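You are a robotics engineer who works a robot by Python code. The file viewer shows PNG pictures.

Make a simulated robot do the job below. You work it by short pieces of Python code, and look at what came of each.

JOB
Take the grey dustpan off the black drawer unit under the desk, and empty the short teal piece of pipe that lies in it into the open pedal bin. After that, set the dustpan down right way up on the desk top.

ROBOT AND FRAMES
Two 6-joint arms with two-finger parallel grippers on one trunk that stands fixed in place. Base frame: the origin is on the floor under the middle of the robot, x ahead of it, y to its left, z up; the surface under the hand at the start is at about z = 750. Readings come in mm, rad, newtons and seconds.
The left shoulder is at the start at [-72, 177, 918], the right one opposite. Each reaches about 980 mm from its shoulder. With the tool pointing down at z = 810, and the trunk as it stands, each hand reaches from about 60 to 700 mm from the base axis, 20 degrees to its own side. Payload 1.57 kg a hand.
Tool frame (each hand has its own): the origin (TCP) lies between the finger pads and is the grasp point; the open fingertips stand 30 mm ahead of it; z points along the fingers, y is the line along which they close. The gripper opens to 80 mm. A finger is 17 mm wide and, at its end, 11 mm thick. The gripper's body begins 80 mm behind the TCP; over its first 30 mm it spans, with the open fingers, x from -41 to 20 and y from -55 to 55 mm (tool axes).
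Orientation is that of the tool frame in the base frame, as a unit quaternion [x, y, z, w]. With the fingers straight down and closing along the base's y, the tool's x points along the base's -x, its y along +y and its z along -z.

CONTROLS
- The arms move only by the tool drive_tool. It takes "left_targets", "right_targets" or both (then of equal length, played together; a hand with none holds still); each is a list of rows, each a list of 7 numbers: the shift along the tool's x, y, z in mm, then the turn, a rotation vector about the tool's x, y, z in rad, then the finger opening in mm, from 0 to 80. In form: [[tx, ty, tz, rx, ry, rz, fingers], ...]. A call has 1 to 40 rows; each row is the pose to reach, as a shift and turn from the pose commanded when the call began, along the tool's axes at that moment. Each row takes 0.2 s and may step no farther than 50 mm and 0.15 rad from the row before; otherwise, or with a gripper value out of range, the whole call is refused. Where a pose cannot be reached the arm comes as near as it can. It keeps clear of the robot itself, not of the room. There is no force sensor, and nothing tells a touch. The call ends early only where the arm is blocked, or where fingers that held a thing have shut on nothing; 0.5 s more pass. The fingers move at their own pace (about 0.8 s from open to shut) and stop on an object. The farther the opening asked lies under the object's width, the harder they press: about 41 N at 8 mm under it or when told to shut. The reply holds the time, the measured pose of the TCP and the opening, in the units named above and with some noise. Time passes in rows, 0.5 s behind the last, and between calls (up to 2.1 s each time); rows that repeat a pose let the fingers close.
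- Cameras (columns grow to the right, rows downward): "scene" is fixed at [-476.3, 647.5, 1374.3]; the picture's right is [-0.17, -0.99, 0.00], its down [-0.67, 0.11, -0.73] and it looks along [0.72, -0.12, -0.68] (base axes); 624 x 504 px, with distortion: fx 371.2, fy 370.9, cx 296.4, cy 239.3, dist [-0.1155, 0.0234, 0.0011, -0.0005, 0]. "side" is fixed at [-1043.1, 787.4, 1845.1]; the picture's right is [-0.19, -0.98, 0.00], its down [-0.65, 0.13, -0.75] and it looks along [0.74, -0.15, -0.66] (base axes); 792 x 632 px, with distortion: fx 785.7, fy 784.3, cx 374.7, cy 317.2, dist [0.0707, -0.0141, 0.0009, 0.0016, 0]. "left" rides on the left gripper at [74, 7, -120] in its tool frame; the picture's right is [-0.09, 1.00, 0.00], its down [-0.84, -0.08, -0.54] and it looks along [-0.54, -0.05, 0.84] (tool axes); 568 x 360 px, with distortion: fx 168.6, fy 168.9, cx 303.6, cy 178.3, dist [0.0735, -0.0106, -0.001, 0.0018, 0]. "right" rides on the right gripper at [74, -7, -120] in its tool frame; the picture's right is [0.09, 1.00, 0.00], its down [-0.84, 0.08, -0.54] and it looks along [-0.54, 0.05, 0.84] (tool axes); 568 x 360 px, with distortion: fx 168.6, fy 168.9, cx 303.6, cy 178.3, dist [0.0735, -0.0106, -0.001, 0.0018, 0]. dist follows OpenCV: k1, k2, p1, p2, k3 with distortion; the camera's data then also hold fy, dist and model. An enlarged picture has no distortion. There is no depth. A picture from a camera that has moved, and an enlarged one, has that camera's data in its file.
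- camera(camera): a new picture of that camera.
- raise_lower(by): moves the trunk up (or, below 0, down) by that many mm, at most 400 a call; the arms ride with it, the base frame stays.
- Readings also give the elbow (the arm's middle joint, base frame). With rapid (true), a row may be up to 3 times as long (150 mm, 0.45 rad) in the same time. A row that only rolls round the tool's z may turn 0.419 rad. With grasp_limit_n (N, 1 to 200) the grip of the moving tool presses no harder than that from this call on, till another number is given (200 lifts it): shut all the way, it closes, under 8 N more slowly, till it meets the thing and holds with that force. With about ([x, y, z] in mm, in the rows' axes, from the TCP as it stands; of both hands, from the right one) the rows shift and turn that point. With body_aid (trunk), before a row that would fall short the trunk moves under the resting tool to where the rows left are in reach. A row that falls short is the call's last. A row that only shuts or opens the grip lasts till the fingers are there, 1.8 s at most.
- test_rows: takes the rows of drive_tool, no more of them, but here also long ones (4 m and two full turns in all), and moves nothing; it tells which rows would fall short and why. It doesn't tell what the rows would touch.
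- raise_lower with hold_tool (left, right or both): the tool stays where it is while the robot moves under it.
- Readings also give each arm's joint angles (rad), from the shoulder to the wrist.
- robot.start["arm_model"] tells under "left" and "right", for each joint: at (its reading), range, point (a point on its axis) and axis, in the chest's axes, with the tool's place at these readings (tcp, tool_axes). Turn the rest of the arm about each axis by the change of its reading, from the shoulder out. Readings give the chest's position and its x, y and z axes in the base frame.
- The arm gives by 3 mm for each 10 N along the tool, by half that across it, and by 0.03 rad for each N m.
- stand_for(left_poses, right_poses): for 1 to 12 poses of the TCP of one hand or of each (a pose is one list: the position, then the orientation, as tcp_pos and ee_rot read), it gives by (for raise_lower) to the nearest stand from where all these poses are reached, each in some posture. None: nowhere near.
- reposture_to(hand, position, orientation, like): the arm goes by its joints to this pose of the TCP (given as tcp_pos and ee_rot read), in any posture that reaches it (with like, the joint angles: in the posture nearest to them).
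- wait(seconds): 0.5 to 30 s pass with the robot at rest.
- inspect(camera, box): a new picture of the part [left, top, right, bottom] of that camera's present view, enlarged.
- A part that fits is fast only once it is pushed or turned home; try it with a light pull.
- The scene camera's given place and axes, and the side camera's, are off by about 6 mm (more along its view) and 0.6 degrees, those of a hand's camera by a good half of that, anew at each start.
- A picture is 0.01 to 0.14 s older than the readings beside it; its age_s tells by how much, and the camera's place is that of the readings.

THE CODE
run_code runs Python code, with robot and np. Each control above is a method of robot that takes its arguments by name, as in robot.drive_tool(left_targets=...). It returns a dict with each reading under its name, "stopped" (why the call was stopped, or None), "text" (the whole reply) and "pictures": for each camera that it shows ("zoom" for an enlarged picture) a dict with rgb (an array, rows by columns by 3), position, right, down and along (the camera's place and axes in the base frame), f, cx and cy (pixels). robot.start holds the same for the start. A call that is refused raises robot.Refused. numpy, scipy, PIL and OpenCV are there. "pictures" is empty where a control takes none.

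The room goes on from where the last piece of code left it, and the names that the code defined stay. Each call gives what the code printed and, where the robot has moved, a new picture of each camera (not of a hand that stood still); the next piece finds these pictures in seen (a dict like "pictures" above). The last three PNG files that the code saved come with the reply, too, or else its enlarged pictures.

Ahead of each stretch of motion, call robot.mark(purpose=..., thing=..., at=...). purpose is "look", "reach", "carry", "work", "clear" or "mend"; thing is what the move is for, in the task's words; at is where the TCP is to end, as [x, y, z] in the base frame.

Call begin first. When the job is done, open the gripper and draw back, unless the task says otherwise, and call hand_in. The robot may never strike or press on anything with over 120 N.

Request:
begin()

```text
The code runs in /workdir/runs/start0.
time: 0.0
left_tcp_pos: [298.5, 351.8, 1039.8]
left_ee_rot: [0.0, 1.0, 0.0, 0.0]
left_width: 80.0
left_joint angles: [0.525, -0.178, 0.0, 1.363, 0.093, 1.414, -0.532]
left_elbow: [-61.6, 145.9, 1259.4]
right_tcp_pos: [585.3, 67.3, 950.9]
right_ee_rot: [0.0, 1.0, 0.001, 0.0]
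right_width: 80.0
right_joint angles: [-0.387, 0.972, 0.0, 0.988, -0.07, 1.401, 0.393]
right_elbow: [221.4, -66.4, 1063.3]
trunk travel left (down, up): [-201.0, 126.0]
chest position: [-101.8, -0.3, 924.7]
chest axes: [[0.9835, 0.0004, -0.1811], [-0.0004, 1.0, 0.0], [0.1811, 0.0001, 0.9835]]
at 0 s; pictures: scene, right, left, side
```

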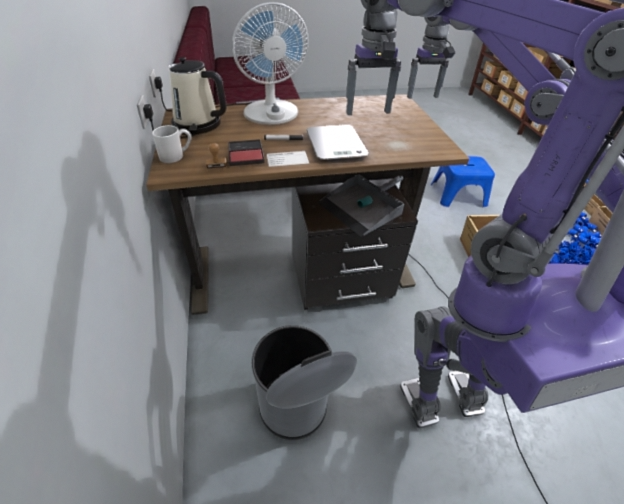

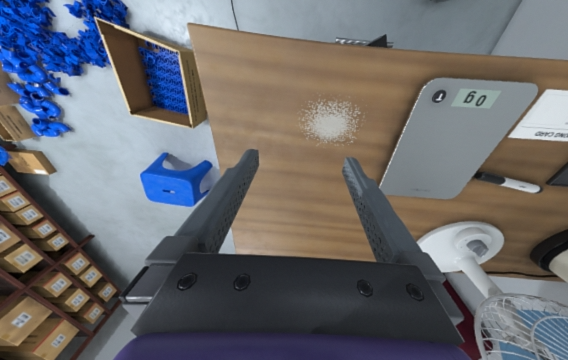

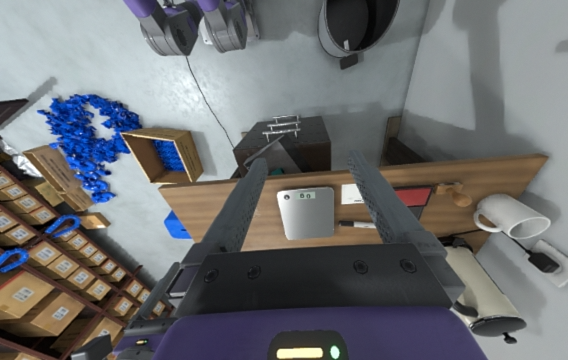

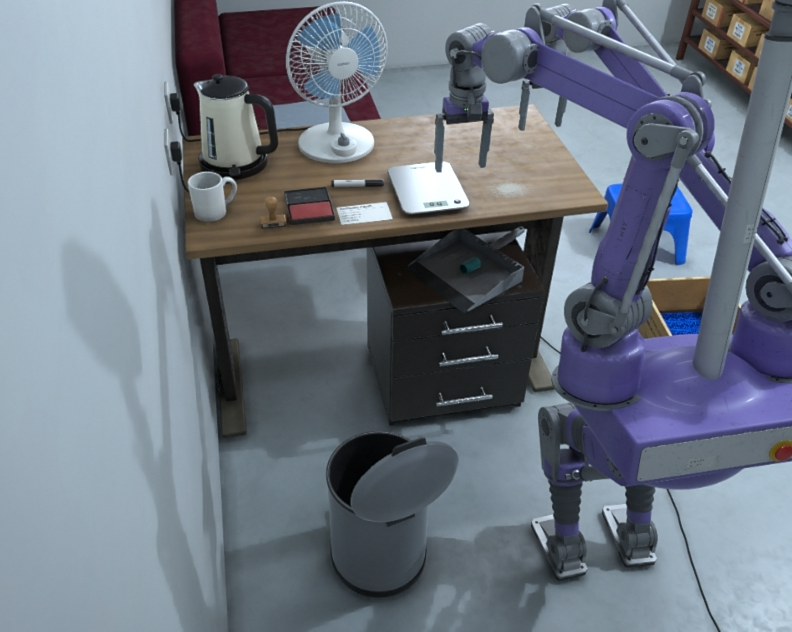

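```python
import json
print(robot.start.keys())
print(robot.start['arm_model'])
for k,v in robot.start['pictures'].items():
    print(k,{a:b for a,b in v.items() if a!='rgb'})
z1=robot.inspect(camera='side',box=[390,200,560,330])
z2=robot.inspect(camera='scene',box=[305,155,435,255])
z3=robot.inspect(camera='left',box=[225,100,345,190])
for z in (z1,z2,z3):
    print({a:b for a,b in z['pictures']['zoom'].items() if a!='rgb'}, z['pictures']['zoom']['rgb'].shape)
```

```text
dict_keys(['stopped', 'text', 'time', 'left_tcp_pos', 'left_ee_rot', 'left_width', 'left_joint angles', 'left_elbow', 'right_tcp_pos', 'right_ee_rot', 'right_width', 'right_joint angles', 'right_elbow', 'trunk travel left (down, up)', 'chest position', 'chest axes', 'pictures', 'arm_model'])
{'left': {'at': [0.52604, -0.17767, 0.0, 1.36363, 0.09215, 1.41354, -0.53302], 'range': [[-2.25147, 2.25147], [-0.90757, 1.46608], [0.0, 0.0], [0.48869, 2.9147], [-2.86234, 2.86234], [-2.00713, 2.00713], [-3.00197, 3.00197]], 'point': [[30.0, 176.6, -161.9], [30.0, 176.6, 0.0], [14.3, 167.4, 101.3], [-22.5, 146.1, 337.8], [245.6, 301.8, 402.9], [332.1, 352.0, 402.9], [343.9, 352.0, 339.0]], 'axis': [[0.0, 0.0, 1.0], [0.0, 0.0, 0.0], [0.0, 0.0, 0.0], [0.0, 0.0, 0.0], [-0.8648, -0.5022, 0.0], [-0.5, 0.8611, -0.092], [-0.1811, -0.0001, 0.9835]], 'slides': [False, False, False, False, False, False, False], 'tcp': [372.0, 352.0, 186.6], 'tool_axes': [[-0.9835, -0.0004, -0.1811], [-0.0004, 1.0, 0.0], [0.1811, 0.0001, -0.9835]]}, 'right': {'at': [-0.38676, 0.97162, 0.0, 0.98838, -0.06929, 1.4022, 0.39218], 'range': [[-2.25147, 2.25147], [-0.90757, 1.46608], [0.0, 0.0], [0.48869, 2.9147], [-2.86234, 2.86234], [-2.00713, 2.00713], [-3.00197, 3.00197]], 'point': [[30.0, -176.6, -161.9], [30.0, -176.6, 0.0], [108.7, -144.5,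 58.1], [292.5, -69.7, 193.6], [537.5, 30.1, 367.8], [630.1, 67.8, 367.8], [641.9, 67.8, 303.9]], 'axis': [[0.0, 0.0, -1.0], [0.0, 0.0, 0.0], [0.0, 0.0, 0.0], [0.0, 0.0, 0.0], [0.9262, 0.3772, 0.0], [-0.3763, 0.9239, -0.0693], [0.1812, 0.0, -0.9834]], 'slides': [False, False, False, False, False, False, False], 'tcp': [670.0, 67.8, 151.4], 'tool_axes': [[-0.9834, -0.0005, -0.1812], [-0.0005, 1.0, -0.0001], [0.1812, 0.0, -0.9834]]}}
scene {'position': array([-476.3,  647.5, 1374.3]), 'right': array([-0.1653, -0.9863,  0.    ]), 'down': array([-0.6715,  0.1125, -0.7324]), 'along': array([ 0.7224, -0.121 , -0.6808]), 'f': 371.2, 'cx': 296.4, 'cy': 239.3, 'fy': 370.9, 'dist': array([-0.1155,  0.0234,  0.0011, -0.0005,  0.    ]), 'model': 'radial', 'age_s': 0.12}
right {'position': array([ 511.4,   61.4, 1071.9]), 'right': array([-0.0933,  0.9957,  0.0012]), 'down': array([0.8373, 0.0778, 0.5411]), 'along': array([ 0.5386,  0.0515, -0.841 ]), 'f': 168.6, 'cx': 303.6, 'cy': 178.3, 'fy': 168.9, 'dist': array([ 0.0735, -0.0106, -0.001 ,  0.0018,  0.    ]), 'model': 'radial', 'age_s': 0.04}
left {'position': array([ 223.7,  359.6, 1159.9]), 'right': array([0.0894, 0.996 , 0.0013]), 'down': array([ 0.8369, -0.0758,  0.542 ]), 'along': array([ 0.54  , -0.0475, -0.8404]), 'f': 168.6, 'cx': 303.6, 'cy': 178.3, 'fy': 168.9, 'dist': array([ 0.0735, -0.0106, -0.001 ,  0.0018,  0.    ]), 'model': 'radial', 'age_s': 0.044}
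side {'position': array([-1043.1,   787.4,  1845.1]), 'right': array([-0.1939, -0.981 ,  0.    ]), 'down': array([-0.6482,  0.1281, -0.7507]), 'along': array([ 0.7364, -0.1455, -0.6607]), 'f': 785.7, 'cx': 374.7, 'cy': 317.2, 'fy': 784.3, 'dist': array([ 0.0707, -0.0141,  0.0009,  0.0016,  0.    ]), 'model': 'radial', 'age_s': 0.097}
{'position': array([-1043.1,   787.4,  1845.1]), 'right': array([-0.1939, -0.981 ,  0.    ]), 'down': array([-0.6482,  0.1281, -0.7507]), 'along': array([ 0.7364, -0.1455, -0.6607]), 'f': 3678.7, 'cx': -71.4, 'cy': 560.5, 'age_s': 0.097} (632, 792, 3)
{'position': array([-476.3,  647.5, 1374.3]), 'right': array([-0.1653, -0.9863,  0.    ]), 'down': array([-0.6715,  0.1125, -0.7324]), 'along': array([ 0.7224, -0.121 , -0.6808]), 'f': 1737.6, 'cx': -40.2, 'cy': 416.6, 'age_s': 0.12} (503, 624, 3)
{'position': array([ 223.7,  359.6, 1159.9]), 'right': array([0.0894, 0.996 , 0.0013]), 'down': array([ 0.8369, -0.0758,  0.542 ]), 'along': array([ 0.54  , -0.0475, -0.8404]), 'f': 680.6, 'cx': 357.5, 'cy': 310.1, 'age_s': 0.044} (357, 568, 3)
at 0 s; pictures: 002_zoom.png, 003_zoom.png, 004_zoom.png
```

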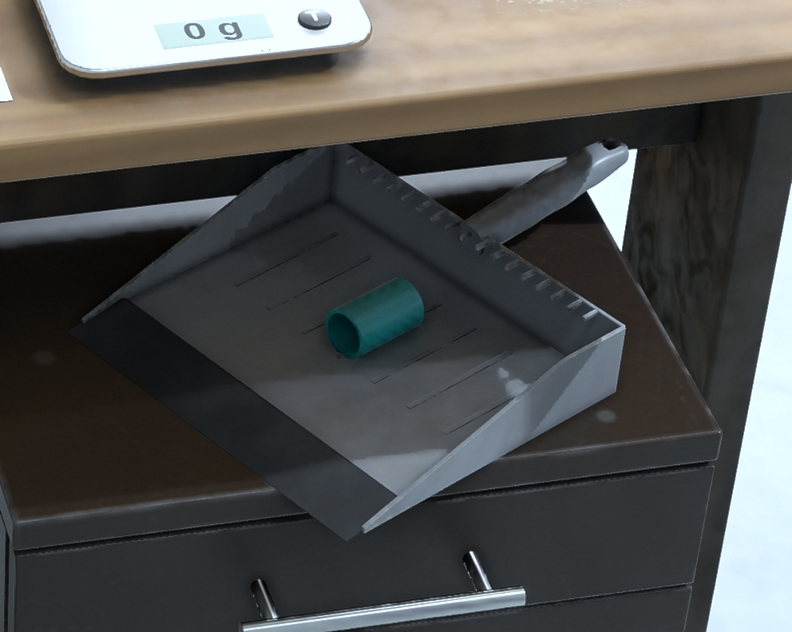

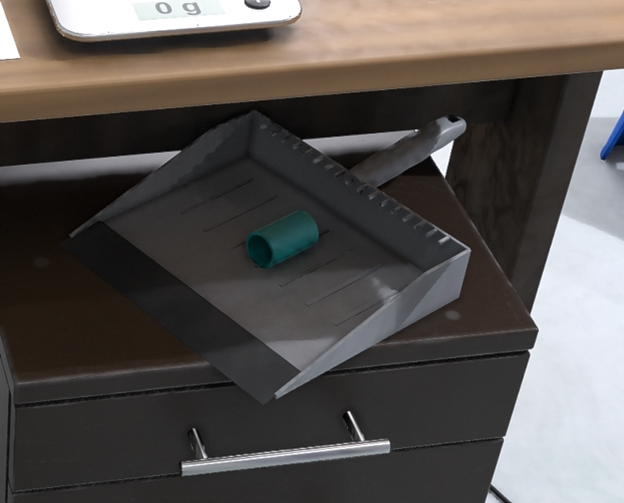

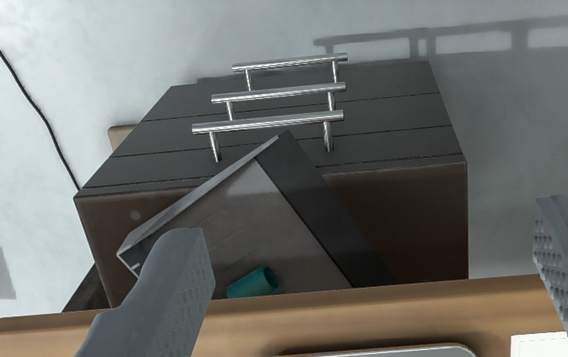

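```python
import cv2
from PIL import Image, ImageDraw
from scipy.spatial.transform import Rotation as Rot
np.set_printoptions(precision=3,suppress=True,linewidth=160)
def ray(c,uv):
    K=np.array([[c['f'],0,c['cx']],[0,c.get('fy',c['f']),c['cy']],[0,0,1.]])
    p=cv2.undistortPoints(np.array([[uv]],float),K,np.array(c.get('dist',np.zeros(5)),float))[0,0]
    d=np.array(c['along'])+p[0]*np.array(c['right'])+p[1]*np.array(c['down'])
    return np.array(c['position'],float),d/np.linalg.norm(d)
def proj(c,P):
    P=np.atleast_2d(P).astype(float)
    K=np.array([[c['f'],0,c['cx']],[0,c.get('fy',c['f']),c['cy']],[0,0,1.]])
    Q=(P-c['position'])@np.array([c['right'],c['down'],c['along']]).T
    return cv2.projectPoints(Q,np.zeros(3),np.zeros(3),K,np.array(c.get('dist',np.zeros(5)),float))[0][:,0]
def onz(c,uv,z):
    o,d=ray(c,uv);return o+d*(z-o[2])/d[2]
def tri(*obs):
    A=np.zeros((3,3));b=np.zeros(3);rs=[]
    for c,uv in obs:
        o,d=ray(c,uv);M=np.eye(3)-np.outer(d,d);A+=M;b+=M@o;rs.append((o,M))
    P=np.linalg.solve(A,b)
    return P,[round(float(np.linalg.norm(M@(P-o))),1) for o,M in rs]
S=z1['pictures']['zoom'];C=z2['pictures']['zoom'];L=z3['pictures']['zoom']
P0=robot.start['pictures']
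print('lip near',tri((S,(348,541)),(C,(265,405)),(L,(288,130))))
print('wall tip near',tri((S,(362,531)),(C,(275,397)),(L,(277,137))))
print('back top near',tri((S,(625,327)),(C,(470,251)),(L,(118,254))))
print('drawer FR',tri((S,(720,432)),(C,(537,329)),(L,(75,196))))
print('drawer FL',tri((S,(15,522)),(C,(15,383)),(L,(467,162))))
print('pipe open',tri((S,(343,335)),(C,(260,251)),(L,(271,279))))
print('handle end',tri((S,(610,144)),(C,(452,119))))
print('back top far',tri((S,(337,141)),(C,(254,110))))
print('lip far',tri((S,(70,331)),(C,(60,245))))
print('desk FR',tri((P0['side'],(607,203)),(P0['scene'],(468,157)),(P0['right'],(187,23)),(P0['left'],(157,187))))
print('desk FL',tri((P0['side'],(186,251)),(P0['scene'],(147,184)),(P0['left'],(550,155))))
z4=robot.inspect(camera='side',box=[300,410,490,610])
z5=robot.inspect(camera='scene',box=[230,310,380,450])
z6=robot.inspect(camera='left',box=[300,0,420,80])
```

```text
lip near (array([429.118, 265.559, 498.783]), [7.1, 1.1, 7.7])
wall tip near (array([435.749, 254.939, 498.812]), [6.5, 0.6, 6.3])
back top near (array([530.963,  74.6  , 540.49 ]), [8.3, 2.0, 10.2])
drawer FR (array([483.475,  27.468, 492.663]), [8.5, 1.7, 10.2])
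drawer FL (array([475.475, 444.123, 505.588]), [5.9, 2.0, 4.3])
pipe open (array([582.858, 226.183, 521.342]), [7.2, 1.0, 8.0])
handle end (array([749.965,  -3.903, 512.047]), [0.7, 0.7])
back top far (array([784.051, 167.191, 516.091]), [3.5, 3.5])
lip far (array([470.721, 414.504, 636.017]), [3.5, 3.5])
desk FR (array([483.343, -98.063, 752.141]), [6.5, 4.4, 2.3, 10.6])
desk FL (array([472.209, 929.659, 763.437]), [0.3, 5.9, 6.2])
at 0 s; pictures: 005_zoom.png, 006_zoom.png, 007_zoom.png
```

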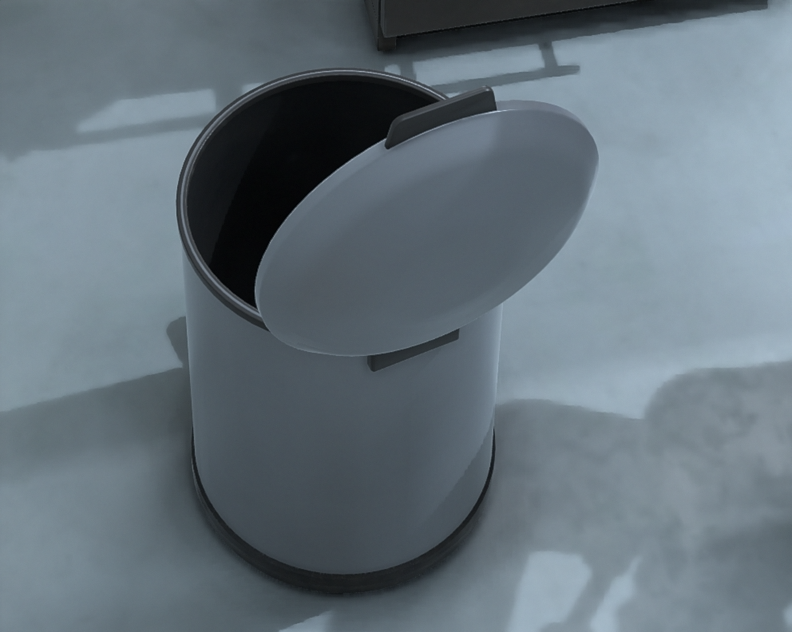

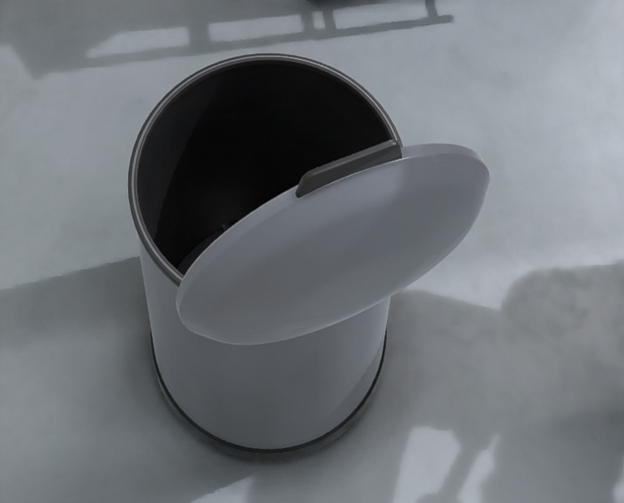

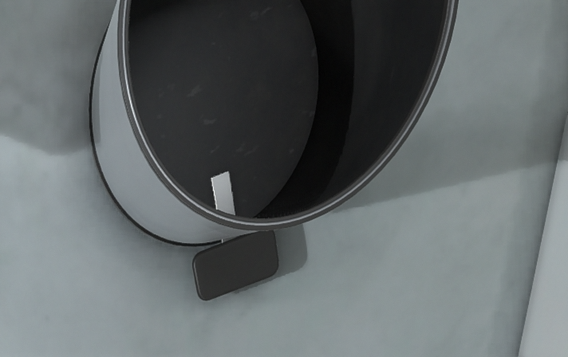

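```python
SB=z4['pictures']['zoom'];CB=z5['pictures']['zoom'];LB=z6['pictures']['zoom']
SF=robot.inspect(camera='side',box=[410,80,620,240])['pictures']['zoom']
CF=robot.inspect(camera='scene',box=[320,55,480,180])['pictures']['zoom']
RF=robot.inspect(camera='right',box=[170,0,420,160])['pictures']['zoom']
for nm,p in (('l',[298.5,351.8,1039.8]),('r',[585.3,67.3,950.9])):
    for s in (1,-1):
        P=np.array(p)+[0,s*45.5,-30]
        print(nm,s,proj(SF,P),proj(CF,P))
```

```text
l 1 [[ 96.353 363.922]] [[104.929 263.205]]
l -1 [[260.162 346.788]] [[245.245 252.8  ]]
r 1 [[408.926 209.556]] [[330.523 194.463]]
r -1 [[544.035 196.263]] [[431.859 187.446]]
at 0 s; pictures: 008_zoom.png, 009_zoom.png, 010_zoom.png
```

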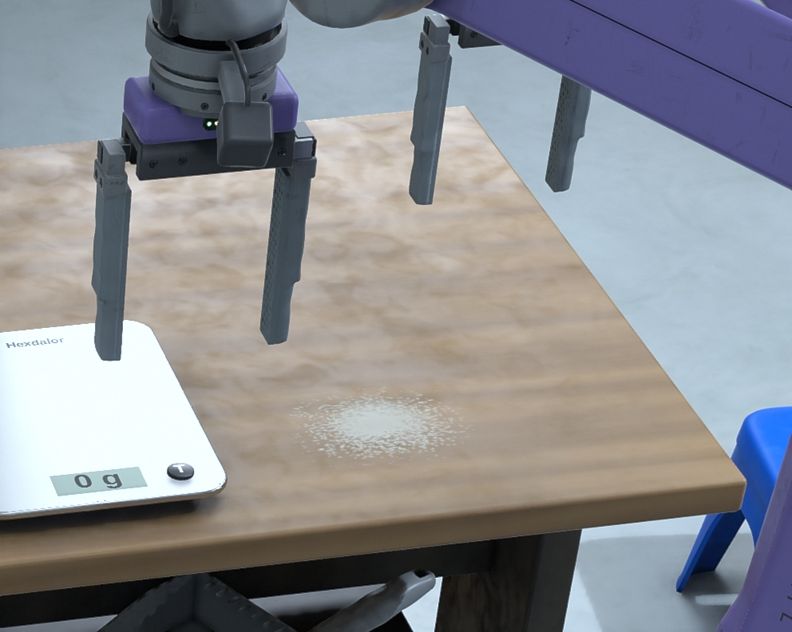

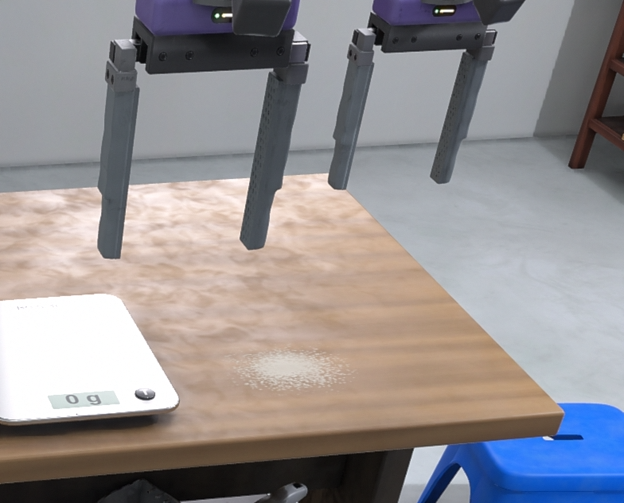

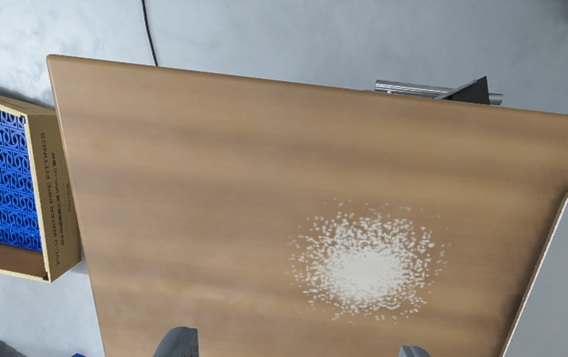

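```python
LF=robot.inspect(camera='left',box=[230,140,400,250])['pictures']['zoom']
RG=robot.inspect(camera='right',box=[330,60,568,215])['pictures']['zoom']
SG=robot.inspect(camera='side',box=[300,150,490,300])['pictures']['zoom']
```

```text
at 0 s; pictures: 011_zoom.png, 012_zoom.png, 013_zoom.png
```

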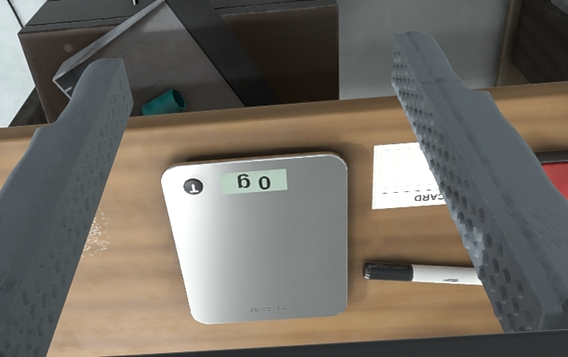

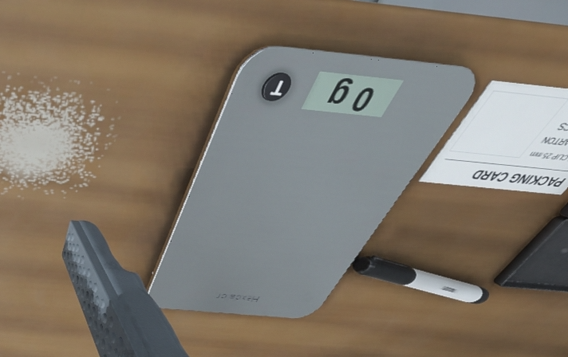

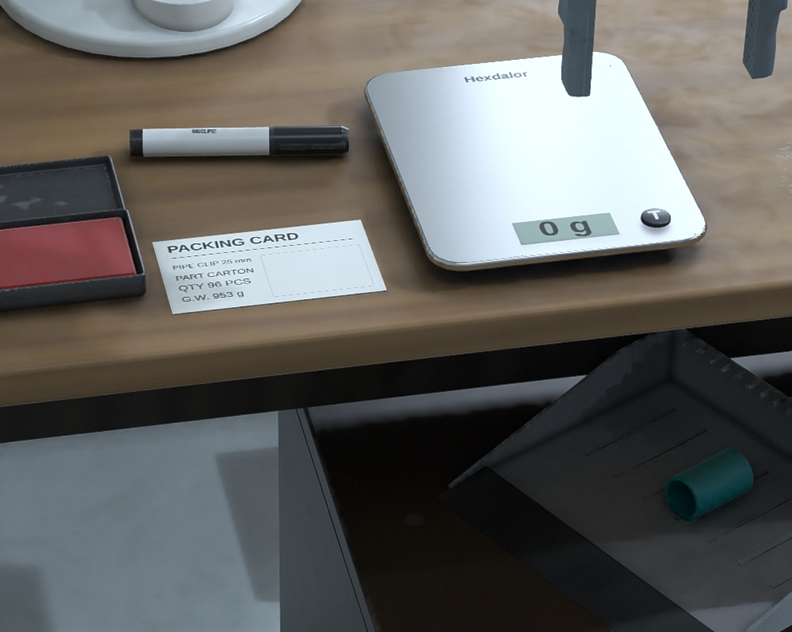

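```python
S2=robot.inspect(camera='side',box=[404,218,536,322])['pictures']['zoom']
C2=robot.inspect(camera='scene',box=[315,163,419,247])['pictures']['zoom']
L2=robot.inspect(camera='left',box=[228,122,322,182])['pictures']['zoom']
def bright(c,g=0.55,s=1.5):
    im=(255*(c['rgb']/255.)**g).astype(np.uint8)
    return cv2.resize(im,None,fx=s,fy=s,interpolation=cv2.INTER_CUBIC)
Image.fromarray(bright(S2,s=2)).save('a.png');Image.fromarray(bright(C2,s=2)).save('b.png');Image.fromarray(bright(L2,0.8,s=2)).save('c.png')
```

```text
at 0 s; pictures: a.png, b.png, c.png
```

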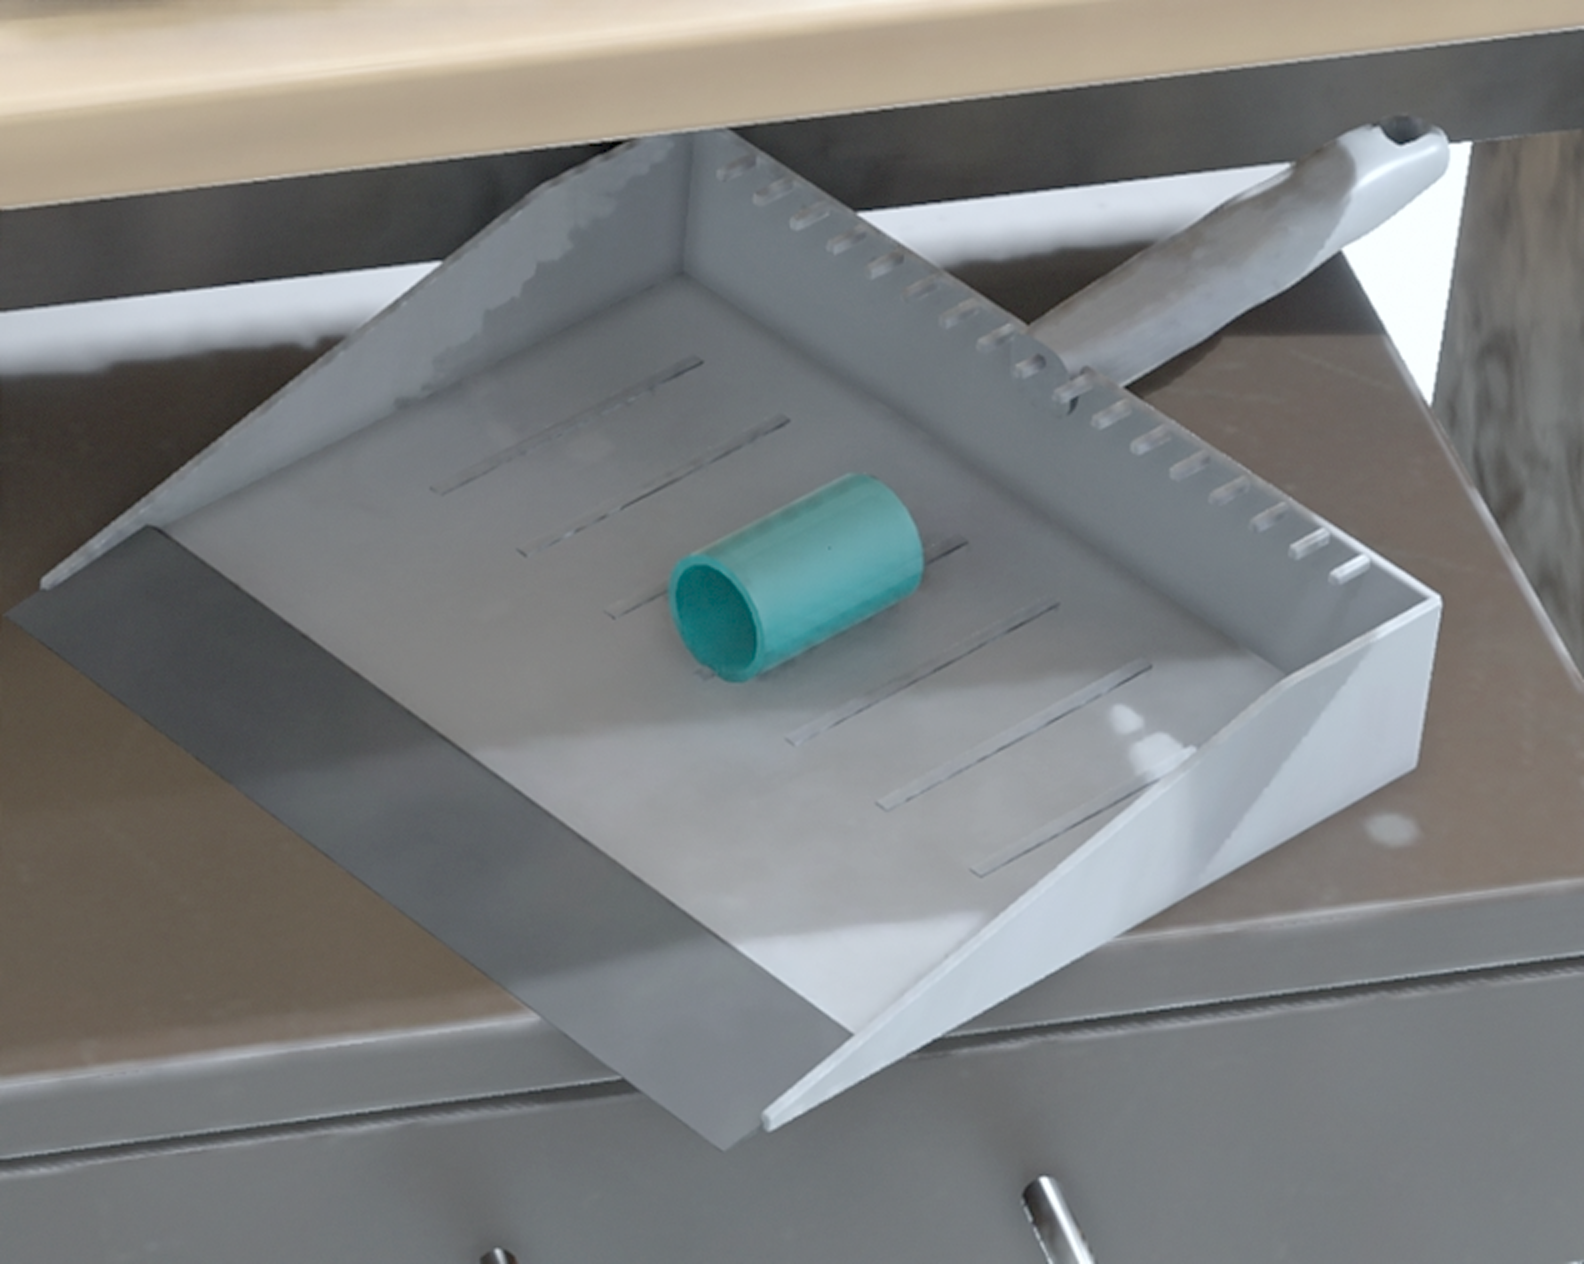

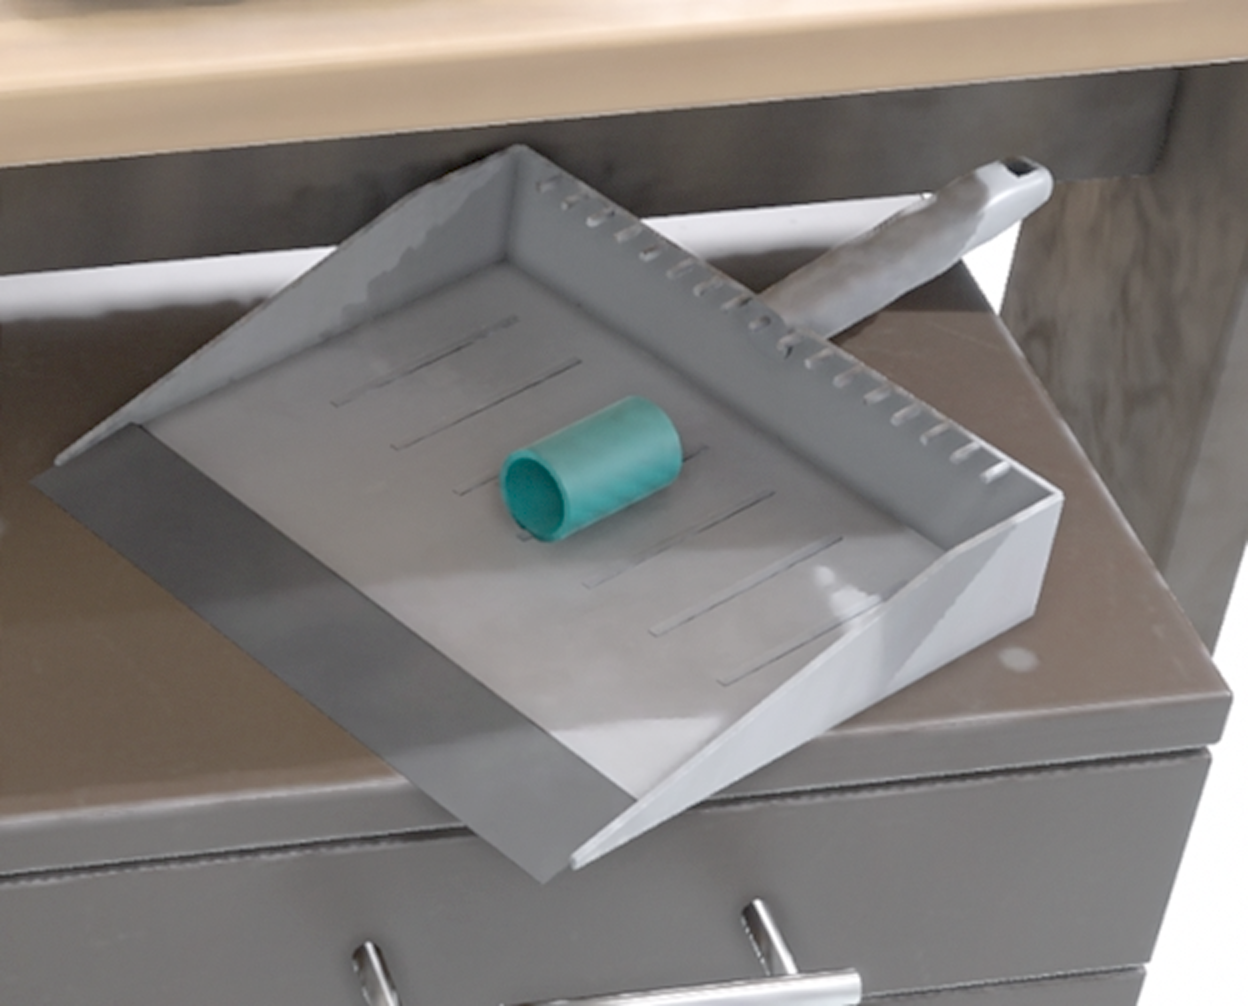

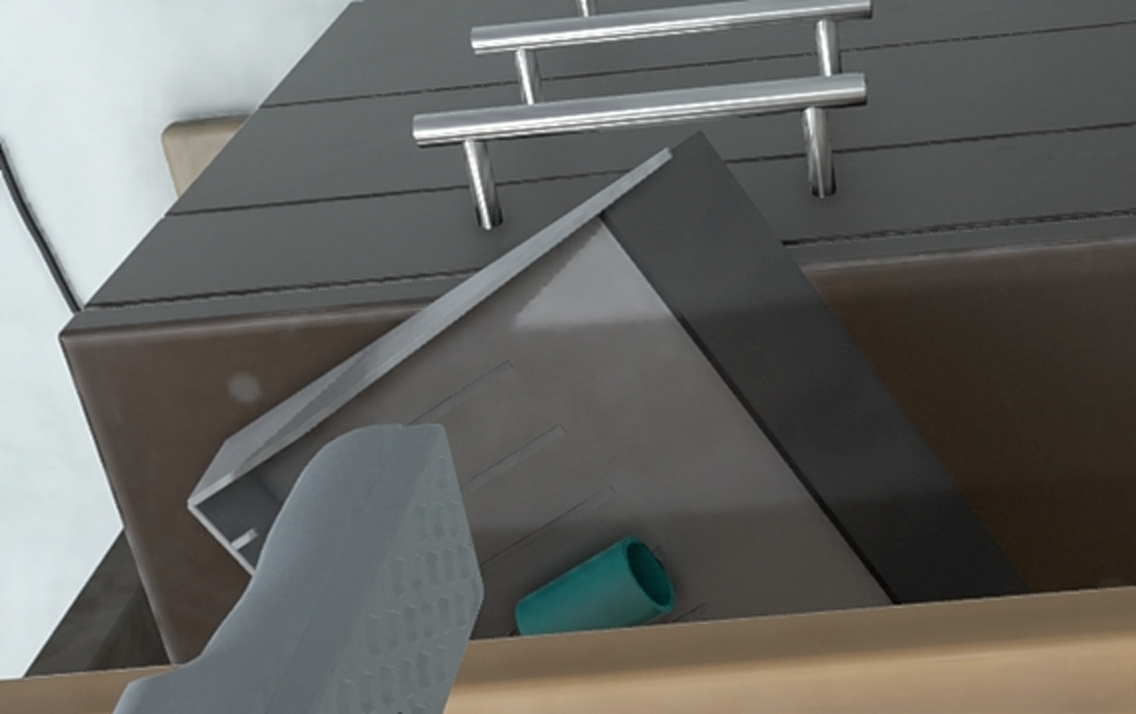

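```python
from scipy.optimize import least_squares
for c in (S,SB,SF,SG,S2,P0['side']):c['cam']='side'
for c in (C,CB,CF,C2,P0['scene']):c['cam']='scene'
for c in (L,LB,LF,L2,P0['left']):c['cam']='left'
for c in (RF,RG,P0['right']):c['cam']='right'
h=lambda u,v:((u-0.5)/2,(v-0.5)/2)
obs={
'lipN':[(S2,h(724,1151)),(C2,h(543,884)),(L2,h(701,131)),(RF,(486,75))],
'tipN':[(S2,h(766,1122)),(C2,h(574,861)),(L2,h(670,152))],
'btN':[(S2,h(1441,598)),(C2,h(1063,494)),(L2,h(188,504))],
'bbN':[(S2,h(1416,767)),(C2,h(1034,614)),(L2,h(224,440))],
'spot':[(S2,h(1392,829)),(C2,h(1018,658)),(L2,h(244,387))],
'rubN':[(S2,h(852,1034)),(C2,h(635,799)),(L2,h(601,217))],
'rib1':[(S2,h(974,873)),(C2,h(720,683)),(L2,h(512,363))],
'rib2':[(S2,h(880,806)),(C2,h(652,632)),(L2,h(562,428))],
'rib3':[(S2,h(789,742)),(C2,h(586,584)),(L2,h(613,489))],
'drFR':[(S,(720,432)),(C2,h(1231,694)),(L2,h(61,335))],
'drFL':[(S,(15,522)),(C,(15,383)),(L,(467,162))],
'post1':[(S2,h(1040,1190)),(C2,h(754,912)),(L2,h(489,219))],
'post2':[(S,(260,585)),(C2,h(366,954)),(L2,h(822,187))],
'pipeO':[(S2,h(716,618)),(C2,h(534,495)),(L2,h(650,576))],
'T':[(SG,(656,216)),(CF,(145,393)),(LF,(193,186)),(RG,(276,87))],
'lcd1':[(SG,(521,244)),(CF,(51,409)),(LF,(286,169)),(RG,(404,80))],
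'lcd2':[(SG,(619,234)),(CF,(120,404)),(LF,(222,173)),(RG,(320,71))],
'card1':[(SG,(386,291)),(LF,(374,145)),(RG,(492,81))],
'card2':[(SG,(360,220)),(LF,(372,209)),(RG,(419,182))],
'salt':[(SF,(379,424)),(CF,(291,369)),(RF,(366,266))],
'deskFR':[(SF,(745,479)),(CF,(563,411)),(RF,(47,56))],
'deskBR':[(SF,(465,106)),(CF,(336,173))],
'deskFL':[(P0['side'],(186,251)),(P0['scene'],(147,184)),(P0['left'],(550,155))],
'fl1':[(SF,(109,356)),(CF,(110,255))],
'fl2':[(SF,(274,340)),(CF,(252,245))],
'fr1':[(SF,(421,201)),(CF,(337,186))],
'fr2':[(SF,(557,188)),(CF,(440,180))],
}
known={'fl1':[298.5,397.3,1009.8],'fl2':[298.5,306.3,1009.8],'fr1':[585.3,112.8,920.9],'fr2':[585.3,21.8,920.9]}
cams=['side','scene','left','right']
def corr(c,p):
    R=Rot.from_rotvec(p[3:]).as_matrix();d=dict(c)
    d['position']=c['position']+p[:3]
    for k in('right','down','along'):d[k]=R@c[k]
    return d
names=list(obs)
X0=np.concatenate([np.zeros(24)]+[tri(*obs[n])[0] for n in names])
def res(x):
    cp={k:x[6*i:6*i+6] for i,k in enumerate(cams)};pt={n:x[24+3*i:27+3*i] for i,n in enumerate(names)}
    r=[]
    for k in cams:
        s=1 if k in('side','scene') else .6
        r+=list(cp[k][:3]/(5*s))+list(cp[k][3:]/(0.008*s))
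    for n in names:
        for c,uv in obs[n]:
            r+=list((proj(corr(c,cp[c['cam']]),pt[n])[0]-uv)/1.2)
        if n in known:r+=list((pt[n]-known[n])/1.5)
    for a,b in(('card1','card2'),('card1','salt'),('salt','deskFR'),('deskBR','deskFR'),('deskFL','deskFR'),('drFR','drFL'),('drFR','spot'),('spot','bbN'),('spot','lipN')):r.append((pt[a][2]-pt[b][2])/1.5)
    r.append((pt['salt'][2]-750)/5)
    return np.array(r)
sol=least_squares(res,X0,loss='soft_l1',x_scale='jac')
CP={k:sol.x[6*i:6*i+6] for i,k in enumerate(cams)};PT={n:sol.x[24+3*i:27+3*i] for i,n in enumerate(names)}
print(sol.cost,np.abs(res(sol.x)).max());print(CP)
for n in names:print(n,PT[n])
fx=lambda c,cam=None:corr(c,CP[cam or c['cam']])
```

```text
20.891629014193065 3.8356421632167326
{'side': array([-1.126,  2.402,  2.222,  0.001,  0.003,  0.003]), 'scene': array([ 3.823, -2.466, -2.931, -0.005,  0.007,  0.007]), 'left': array([-1.212, -3.621,  3.34 , -0.001,  0.001, -0.006]), 'right': array([ 1.659,  1.001, -3.838, -0.   , -0.002, -0.002])}
lipN [432.333 265.242 488.369]
tipN [438.161 254.171 490.183]
btN [531.488  73.863 536.33 ]
bbN [530.339  73.737 488.581]
spot [510.324  86.477 488.369]
rubN [457.054 229.465 495.338]
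rib1 [508.225 186.007 492.842]
rib2 [535.442 199.555 492.71 ]
rib3 [561.874 213.346 492.633]
drFR [484.111  26.44  487.972]
drFL [484.316 444.212 487.978]
post1 [480.279 171.708 419.371]
post2 [480.097 298.862 418.771]
pipeO [592.036 223.383 506.776]
T [536.975 274.549 768.997]
lcd1 [525.124 360.272 767.981]
lcd2 [525.011 300.582 767.375]
card1 [520.137 441.998 749.544]
card2 [596.679 441.928 749.66 ]
salt [591.835 118.825 750.263]
deskFR [484.221 -98.195 749.543]
deskBR [1028.186  -97.73   749.824]
deskFL [480.957 938.555 749.775]
fl1 [ 298.406  397.344 1009.531]
fl2 [ 298.028  306.014 1009.605]
fr1 [585.555 113.323 921.185]
fr2 [585.336  21.887 921.135]
at 0 s; pictures: none, as the robot has not moved
```

```python
def onplane(c,uv,p,n):
    o,d=ray(c,uv);n=np.array(n,float);return o+d*((np.array(p)-o)@n)/(d@n)
s2,c2=fx(S2),fx(C2)
print('lipF',onz(s2,h(5,613),488.5),onz(c2,h(32,482),488.5))
print('btF',onz(c2,h(520,145),536.3))
print('bbF inner',onz(s2,h(684,273),491),onz(c2,h(507,261),491))
lipF=(onz(s2,h(5,613),488.5)+onz(c2,h(32,482),488.5))/2;btF=onz(c2,h(520,145),536.3)
lipN,btN=PT['lipN'],PT['btN']
lm=(lipF+lipN)/2;bm=(btF+btN)/2
print('lip w',np.linalg.norm(lipF-lipN),'back w',np.linalg.norm(btF-btN),'len',lm-bm,np.linalg.norm((lm-bm)[:2]))
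print('angles',np.degrees(np.arctan2(*(lipF-lipN)[1::-1])),np.degrees(np.arctan2(*(btF-btN)[1::-1])),np.degrees(np.arctan2(*(lm-bm)[1::-1])))
u=(lm-bm)*[1,1,0];u/=np.linalg.norm(u);v=np.cross([0,0,1],u);O=np.array([bm[0],bm[1],488.])
Rp=np.array([u,v,[0,0,1]]).T
topan=lambda P:(np.array(P)-O)@Rp
print(O,u,v)
for nm,a,b in(('hole',h(1402,128),h(1019,165)),('end',h(1440,140),h(1048,175)),('root',h(1075,360),h(795,322)),('mid',h(1250,240),h(905,248))):
    p=onplane(s2,a,O,v);q=onplane(c2,b,O,v);print(nm,p,q,topan(p))
wd=PT['btN']-PT['tipN'];wd[2]=0;wd/=np.linalg.norm(wd);wn=np.cross([0,0,1],wd)
print('wall dir',wd,np.degrees(np.arctan2(wd[1],wd[0])))
for a in (h(1280,684),h(1000,915),h(766,1116),h(1441,598)):
    p=onplane(s2,a,btN,wn);print('wall top',p,topan(p))
for n in('lipN','tipN','btN','rubN','pipeO','rib1','rib2','rib3'):print(n,topan(PT[n]))
print('pipe far',topan(onz(s2,h(878,535),507)))
# desk
sf=fx(SF);print('desk under edge',onplane(sf,(742,509),[484,0,0],[1,0,0]))
sd=fx(P0['side']);sc=fx(P0['scene'])
print('right foot',onz(sd,(531,390),0),onz(sd,(553,388),0),'left foot',onz(sd,(222,436),0),onz(sd,(246,433),0),onz(sd,(238,343),20))
# bin
sb,cb,lb=fx(SB),fx(CB),fx(LB)
rim=[(sb,p) for p in[(177,205),(190,150),(240,96),(335,68),(400,76),(440,93),(195,268),(240,313)]]+[(cb,p) for p in[(129,190),(140,132),(190,76),(268,54),(340,72),(385,114),(143,245),(170,278)]]+[(lb,p) for p in[(118,40),(126,110),(160,180),(210,220),(260,230),(330,213),(400,150),(445,65),(459,5)]]
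base=[(sb,p) for p in[(340,595),(250,568),(200,500),(440,562),(490,485)]]+[(cb,p) for p in[(268,461),(200,439),(160,385),(340,432),(381,375)]]
def rb(x):
    return [np.linalg.norm(onz(c,p,x[2])[:2]-x[:2])-x[3] for c,p in rim]
r=least_squares(rb,[100,500,300,120]);print('bin',r.x,np.round(r.fun,1));BIN=r.x
print([round(np.linalg.norm(onz(c,p,0)[:2]-BIN[:2])) for c,p in base])
print('lid tab',tri((sb,(490,87)),(cb,(395,140))),tri((sb,(397,118)),(cb,(304,176))))
print('hinge',onz(sb,(370,358),BIN[2]),onz(sb,(459,330),BIN[2]))
Z=robot.inspect(camera='side',box=[170,190,630,460]);Z=robot.inspect(camera='scene',box=[140,140,480,330])
Z=robot.inspect(camera='side',box=[500,250,792,600])
```

```text
lipF [647.739 377.485 488.5  ] [646.793 376.936 488.5  ]
btF [746.92  187.095 536.3  ]
bbF inner [743.678 187.175 491.   ] [742.788 187.302 491.   ]
lip w 242.35009739098112 back w 243.37751979826822 len [-99.405 190.747 -47.88 ] 215.09479828103883
angles 27.517166439566417 27.726453842417552 117.52554235833288
[639.204 130.479 488.   ] [-0.462  0.887 -0.   ] [-0.887 -0.462  0.   ]
hole [691.687  29.771 548.361] [691.414  30.293 548.973] [-113.563    0.      60.361]
end [698.512  16.674 538.414] [699.668  14.456 537.97 ] [-128.332    0.      50.414]
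root [642.593 123.976 529.188] [643.78  121.699 527.742] [-7.334 -0.    41.188]
mid [668.759  73.766 538.078] [667.093  76.964 536.663] [-63.952  -0.     50.078]
wall dir [ 0.46  -0.888  0.   ] -62.633998161577324
wall top [507.776 119.675 537.15 ] [ 51.157 121.544  49.15 ]
wall top [469.324 193.964 513.659] [134.808 121.311  25.659]
wall top [437.953 254.572 491.986] [203.053 121.121   3.986]
wall top [531.473  73.893 536.386] [ -0.394 121.688  48.386]
lipN [215.113 121.175   0.369]
tipN [202.601 121.123   2.183]
btN [ -0.427 121.688  48.33 ]
rubN [171.96  115.786   7.338]
pipeO [104.186  -1.105  18.776]
rib1 [109.773  90.491   4.842]
rib2 [109.21   60.094   4.71 ]
rib3 [109.224  30.281   4.633]
pipe far [53.635 -0.076 19.   ]
desk under edge [ 484.    -101.104  725.369]
right foot [561.472 -29.467   0.   ] [ 556.71 -101.17   -0.  ] left foot [559.081 949.439   0.   ] [556.67  877.762   0.   ] [939.439 876.04   20.   ]
bin [ 81.143 563.001 341.584 124.234] [-1.  -0.3  0.9  0.4  0.2 -0.  -0.   0.7 -2.1 -1.6 -1.2 -0.9 -0.  -0.7 -0.1 -0.1 -0.2  0.6  0.3  0.1 -0.5  1.1  1.2  1.8  1.4]
[127, 128, 125, 126, 124, 126, 126, 124, 124, 127]
lid tab (array([-54.781, 496.538, 613.311]), [0.0, 0.0]) (array([-77.688, 562.102, 625.863]), [0.4, 0.4])
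hinge [-57.581 571.911 341.584] [-47.06  505.677 341.584]
at 0 s; pictures: 017_zoom.png, 018_zoom.png, 019_zoom.png
```

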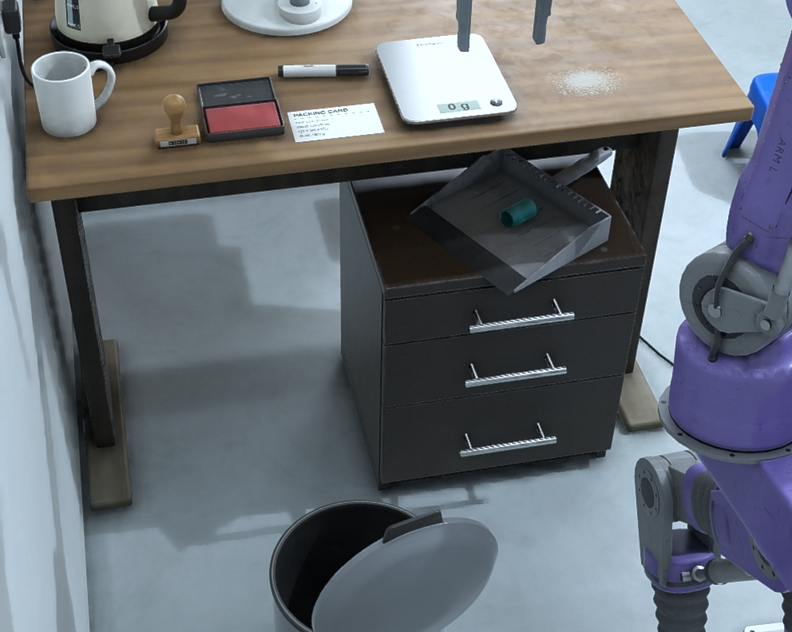

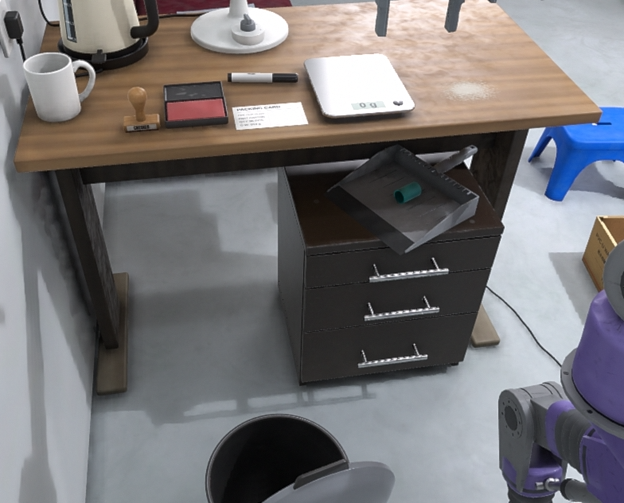

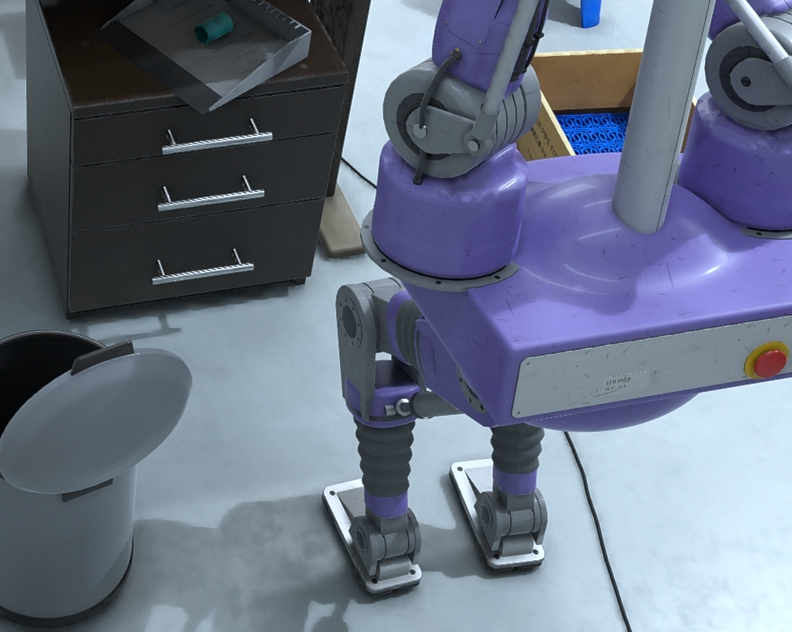

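```python
W1=robot.inspect(camera='side',box=[420,0,640,175])['pictures']['zoom'];W1['cam']='side'
W2=robot.inspect(camera='scene',box=[335,0,485,120])['pictures']['zoom'];W2['cam']='scene'
W3=robot.inspect(camera='scene',box=[360,150,470,300])['pictures']['zoom'];W3['cam']='scene'
def Rax(a,t):a=np.array(a,float);return Rot.from_rotvec(a/np.linalg.norm(a)*t).as_matrix()
rad=np.radians
def grip_in_pan(ug=-55,zg=43,slope=9,alpha=4,psi=30,ahead=8):
    # pan axes: x=u (to the lip), y=v (to the robot), z up. tool x to the pan side, tool z = -v
    R=np.array([[1,0,0],[0,0,1],[0,-1,0]],float).T
    R=Rax([0,1,0],rad(slope))@Rax([1,0,0],rad(alpha))@Rax([0,0,1],rad(psi))@R
    return np.array([ug,0,zg])-ahead*R[:,2],R
gp,gR=grip_in_pan();print(gp,gR,np.linalg.det(gR))
def panR(head,tilt=0,side=0):return Rax([0,0,1],rad(head))@Rax([0,1,0],rad(tilt))@Rax([1,0,0],rad(-side))
def tool_for(pt_pan,pt_w,R):
    o=np.array(pt_w,float)-R@np.array(pt_pan,float);return o+R@gp,R@gR
pose=lambda T:list(map(float,T[0]))+list(map(float,Rot.from_matrix(T[1]).as_quat()))
Tg=tool_for([0,0,0],O,Rp);print(Tg)
cand={'grasp':Tg}
for hd in(140,160):
  for t in (10,25,50):cand[f'pour{hd}_{t}']=tool_for([215,0,0],[BIN[0]-30*np.cos(rad(hd)),BIN[1]-30*np.sin(rad(hd)),{10:430,25:385,50:370}[t]],panR(hd,t))
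cand['place']=tool_for([0,0,0],[800,10,750],panR(100))
cand['place2']=tool_for([0,0,0],[640,0,750],panR(90))
for k,T in cand.items():print(k,T[0],T[0]-220*T[1][:,2],robot.stand_for(right_poses=[pose(T)])['text'])
print(robot.stand_for(right_poses=[pose(T) for T in cand.values()])['text'])
print('scale',[onz(fx(SG),p,767) for p in[(365,80),(620,52),(708,235),(432,268)]])
print('fan',[onz(sd,p,755) for p in[(299,143),(375,140),(338,162)]])
print('salt',[onz(fx(RF),p,750) for p in[(290,260),(447,260),(366,200),(366,322)]])
```

```text
[-58.875   6.911  44.103] [[ 0.861  0.156  0.484]
 [ 0.499 -0.07  -0.864]
 [-0.101  0.985 -0.138]] 1.0000000000000002
(array([660.284,  75.074, 532.103]), array([[-0.84 , -0.01 ,  0.542],
       [ 0.533,  0.171,  0.829],
       [-0.101,  0.985, -0.138]]))
grasp [660.284  75.074 532.103] [ 540.986 -107.265  562.438] by: -200.0
pour140_10 [300.428 369.977 520.991] [254.619 160.308 569.37 ] by: -100.0
pour140_25 [275.548 390.855 540.716] [217.544 191.418 613.245] by: -100.0
pour140_50 [208.658 446.981 608.149] [121.162 272.292 709.283] by: 0.0
pour160_10 [353.222 456.618 520.991] [381.886 243.926 569.37 ] by: -200.0
pour160_25 [322.701 467.727 540.716] [336.407 260.479 613.245] by: -200.0
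pour160_50 [240.649 497.591 608.149] [218.177 303.511 709.283] by: 0.0
place [803.417 -49.181 794.103] [ 634.748 -187.132  824.438] by: 100.0
place2 [633.089 -58.875 794.103] [ 443.027 -165.442  824.438] by: 0.0
by: -200.0
scale [array([726.215, 412.251, 767.   ]), array([728.484, 245.283, 767.   ]), array([515.089, 248.814, 767.   ]), array([512.686, 416.535, 767.   ])]
fan [array([925.788, 622.753, 755.   ]), array([901.858, 411.739, 755.   ]), array([804.012, 532.173, 755.   ])]
salt [array([592.686,  59.431, 750.   ]), array([581.523, 181.7  , 750.   ]), array([545.442, 111.139, 750.   ]), array([638.185, 127.703, 750.   ])]
at 0 s; pictures: scene, side, 020_zoom.png, 021_zoom.png, 022_zoom.png
```

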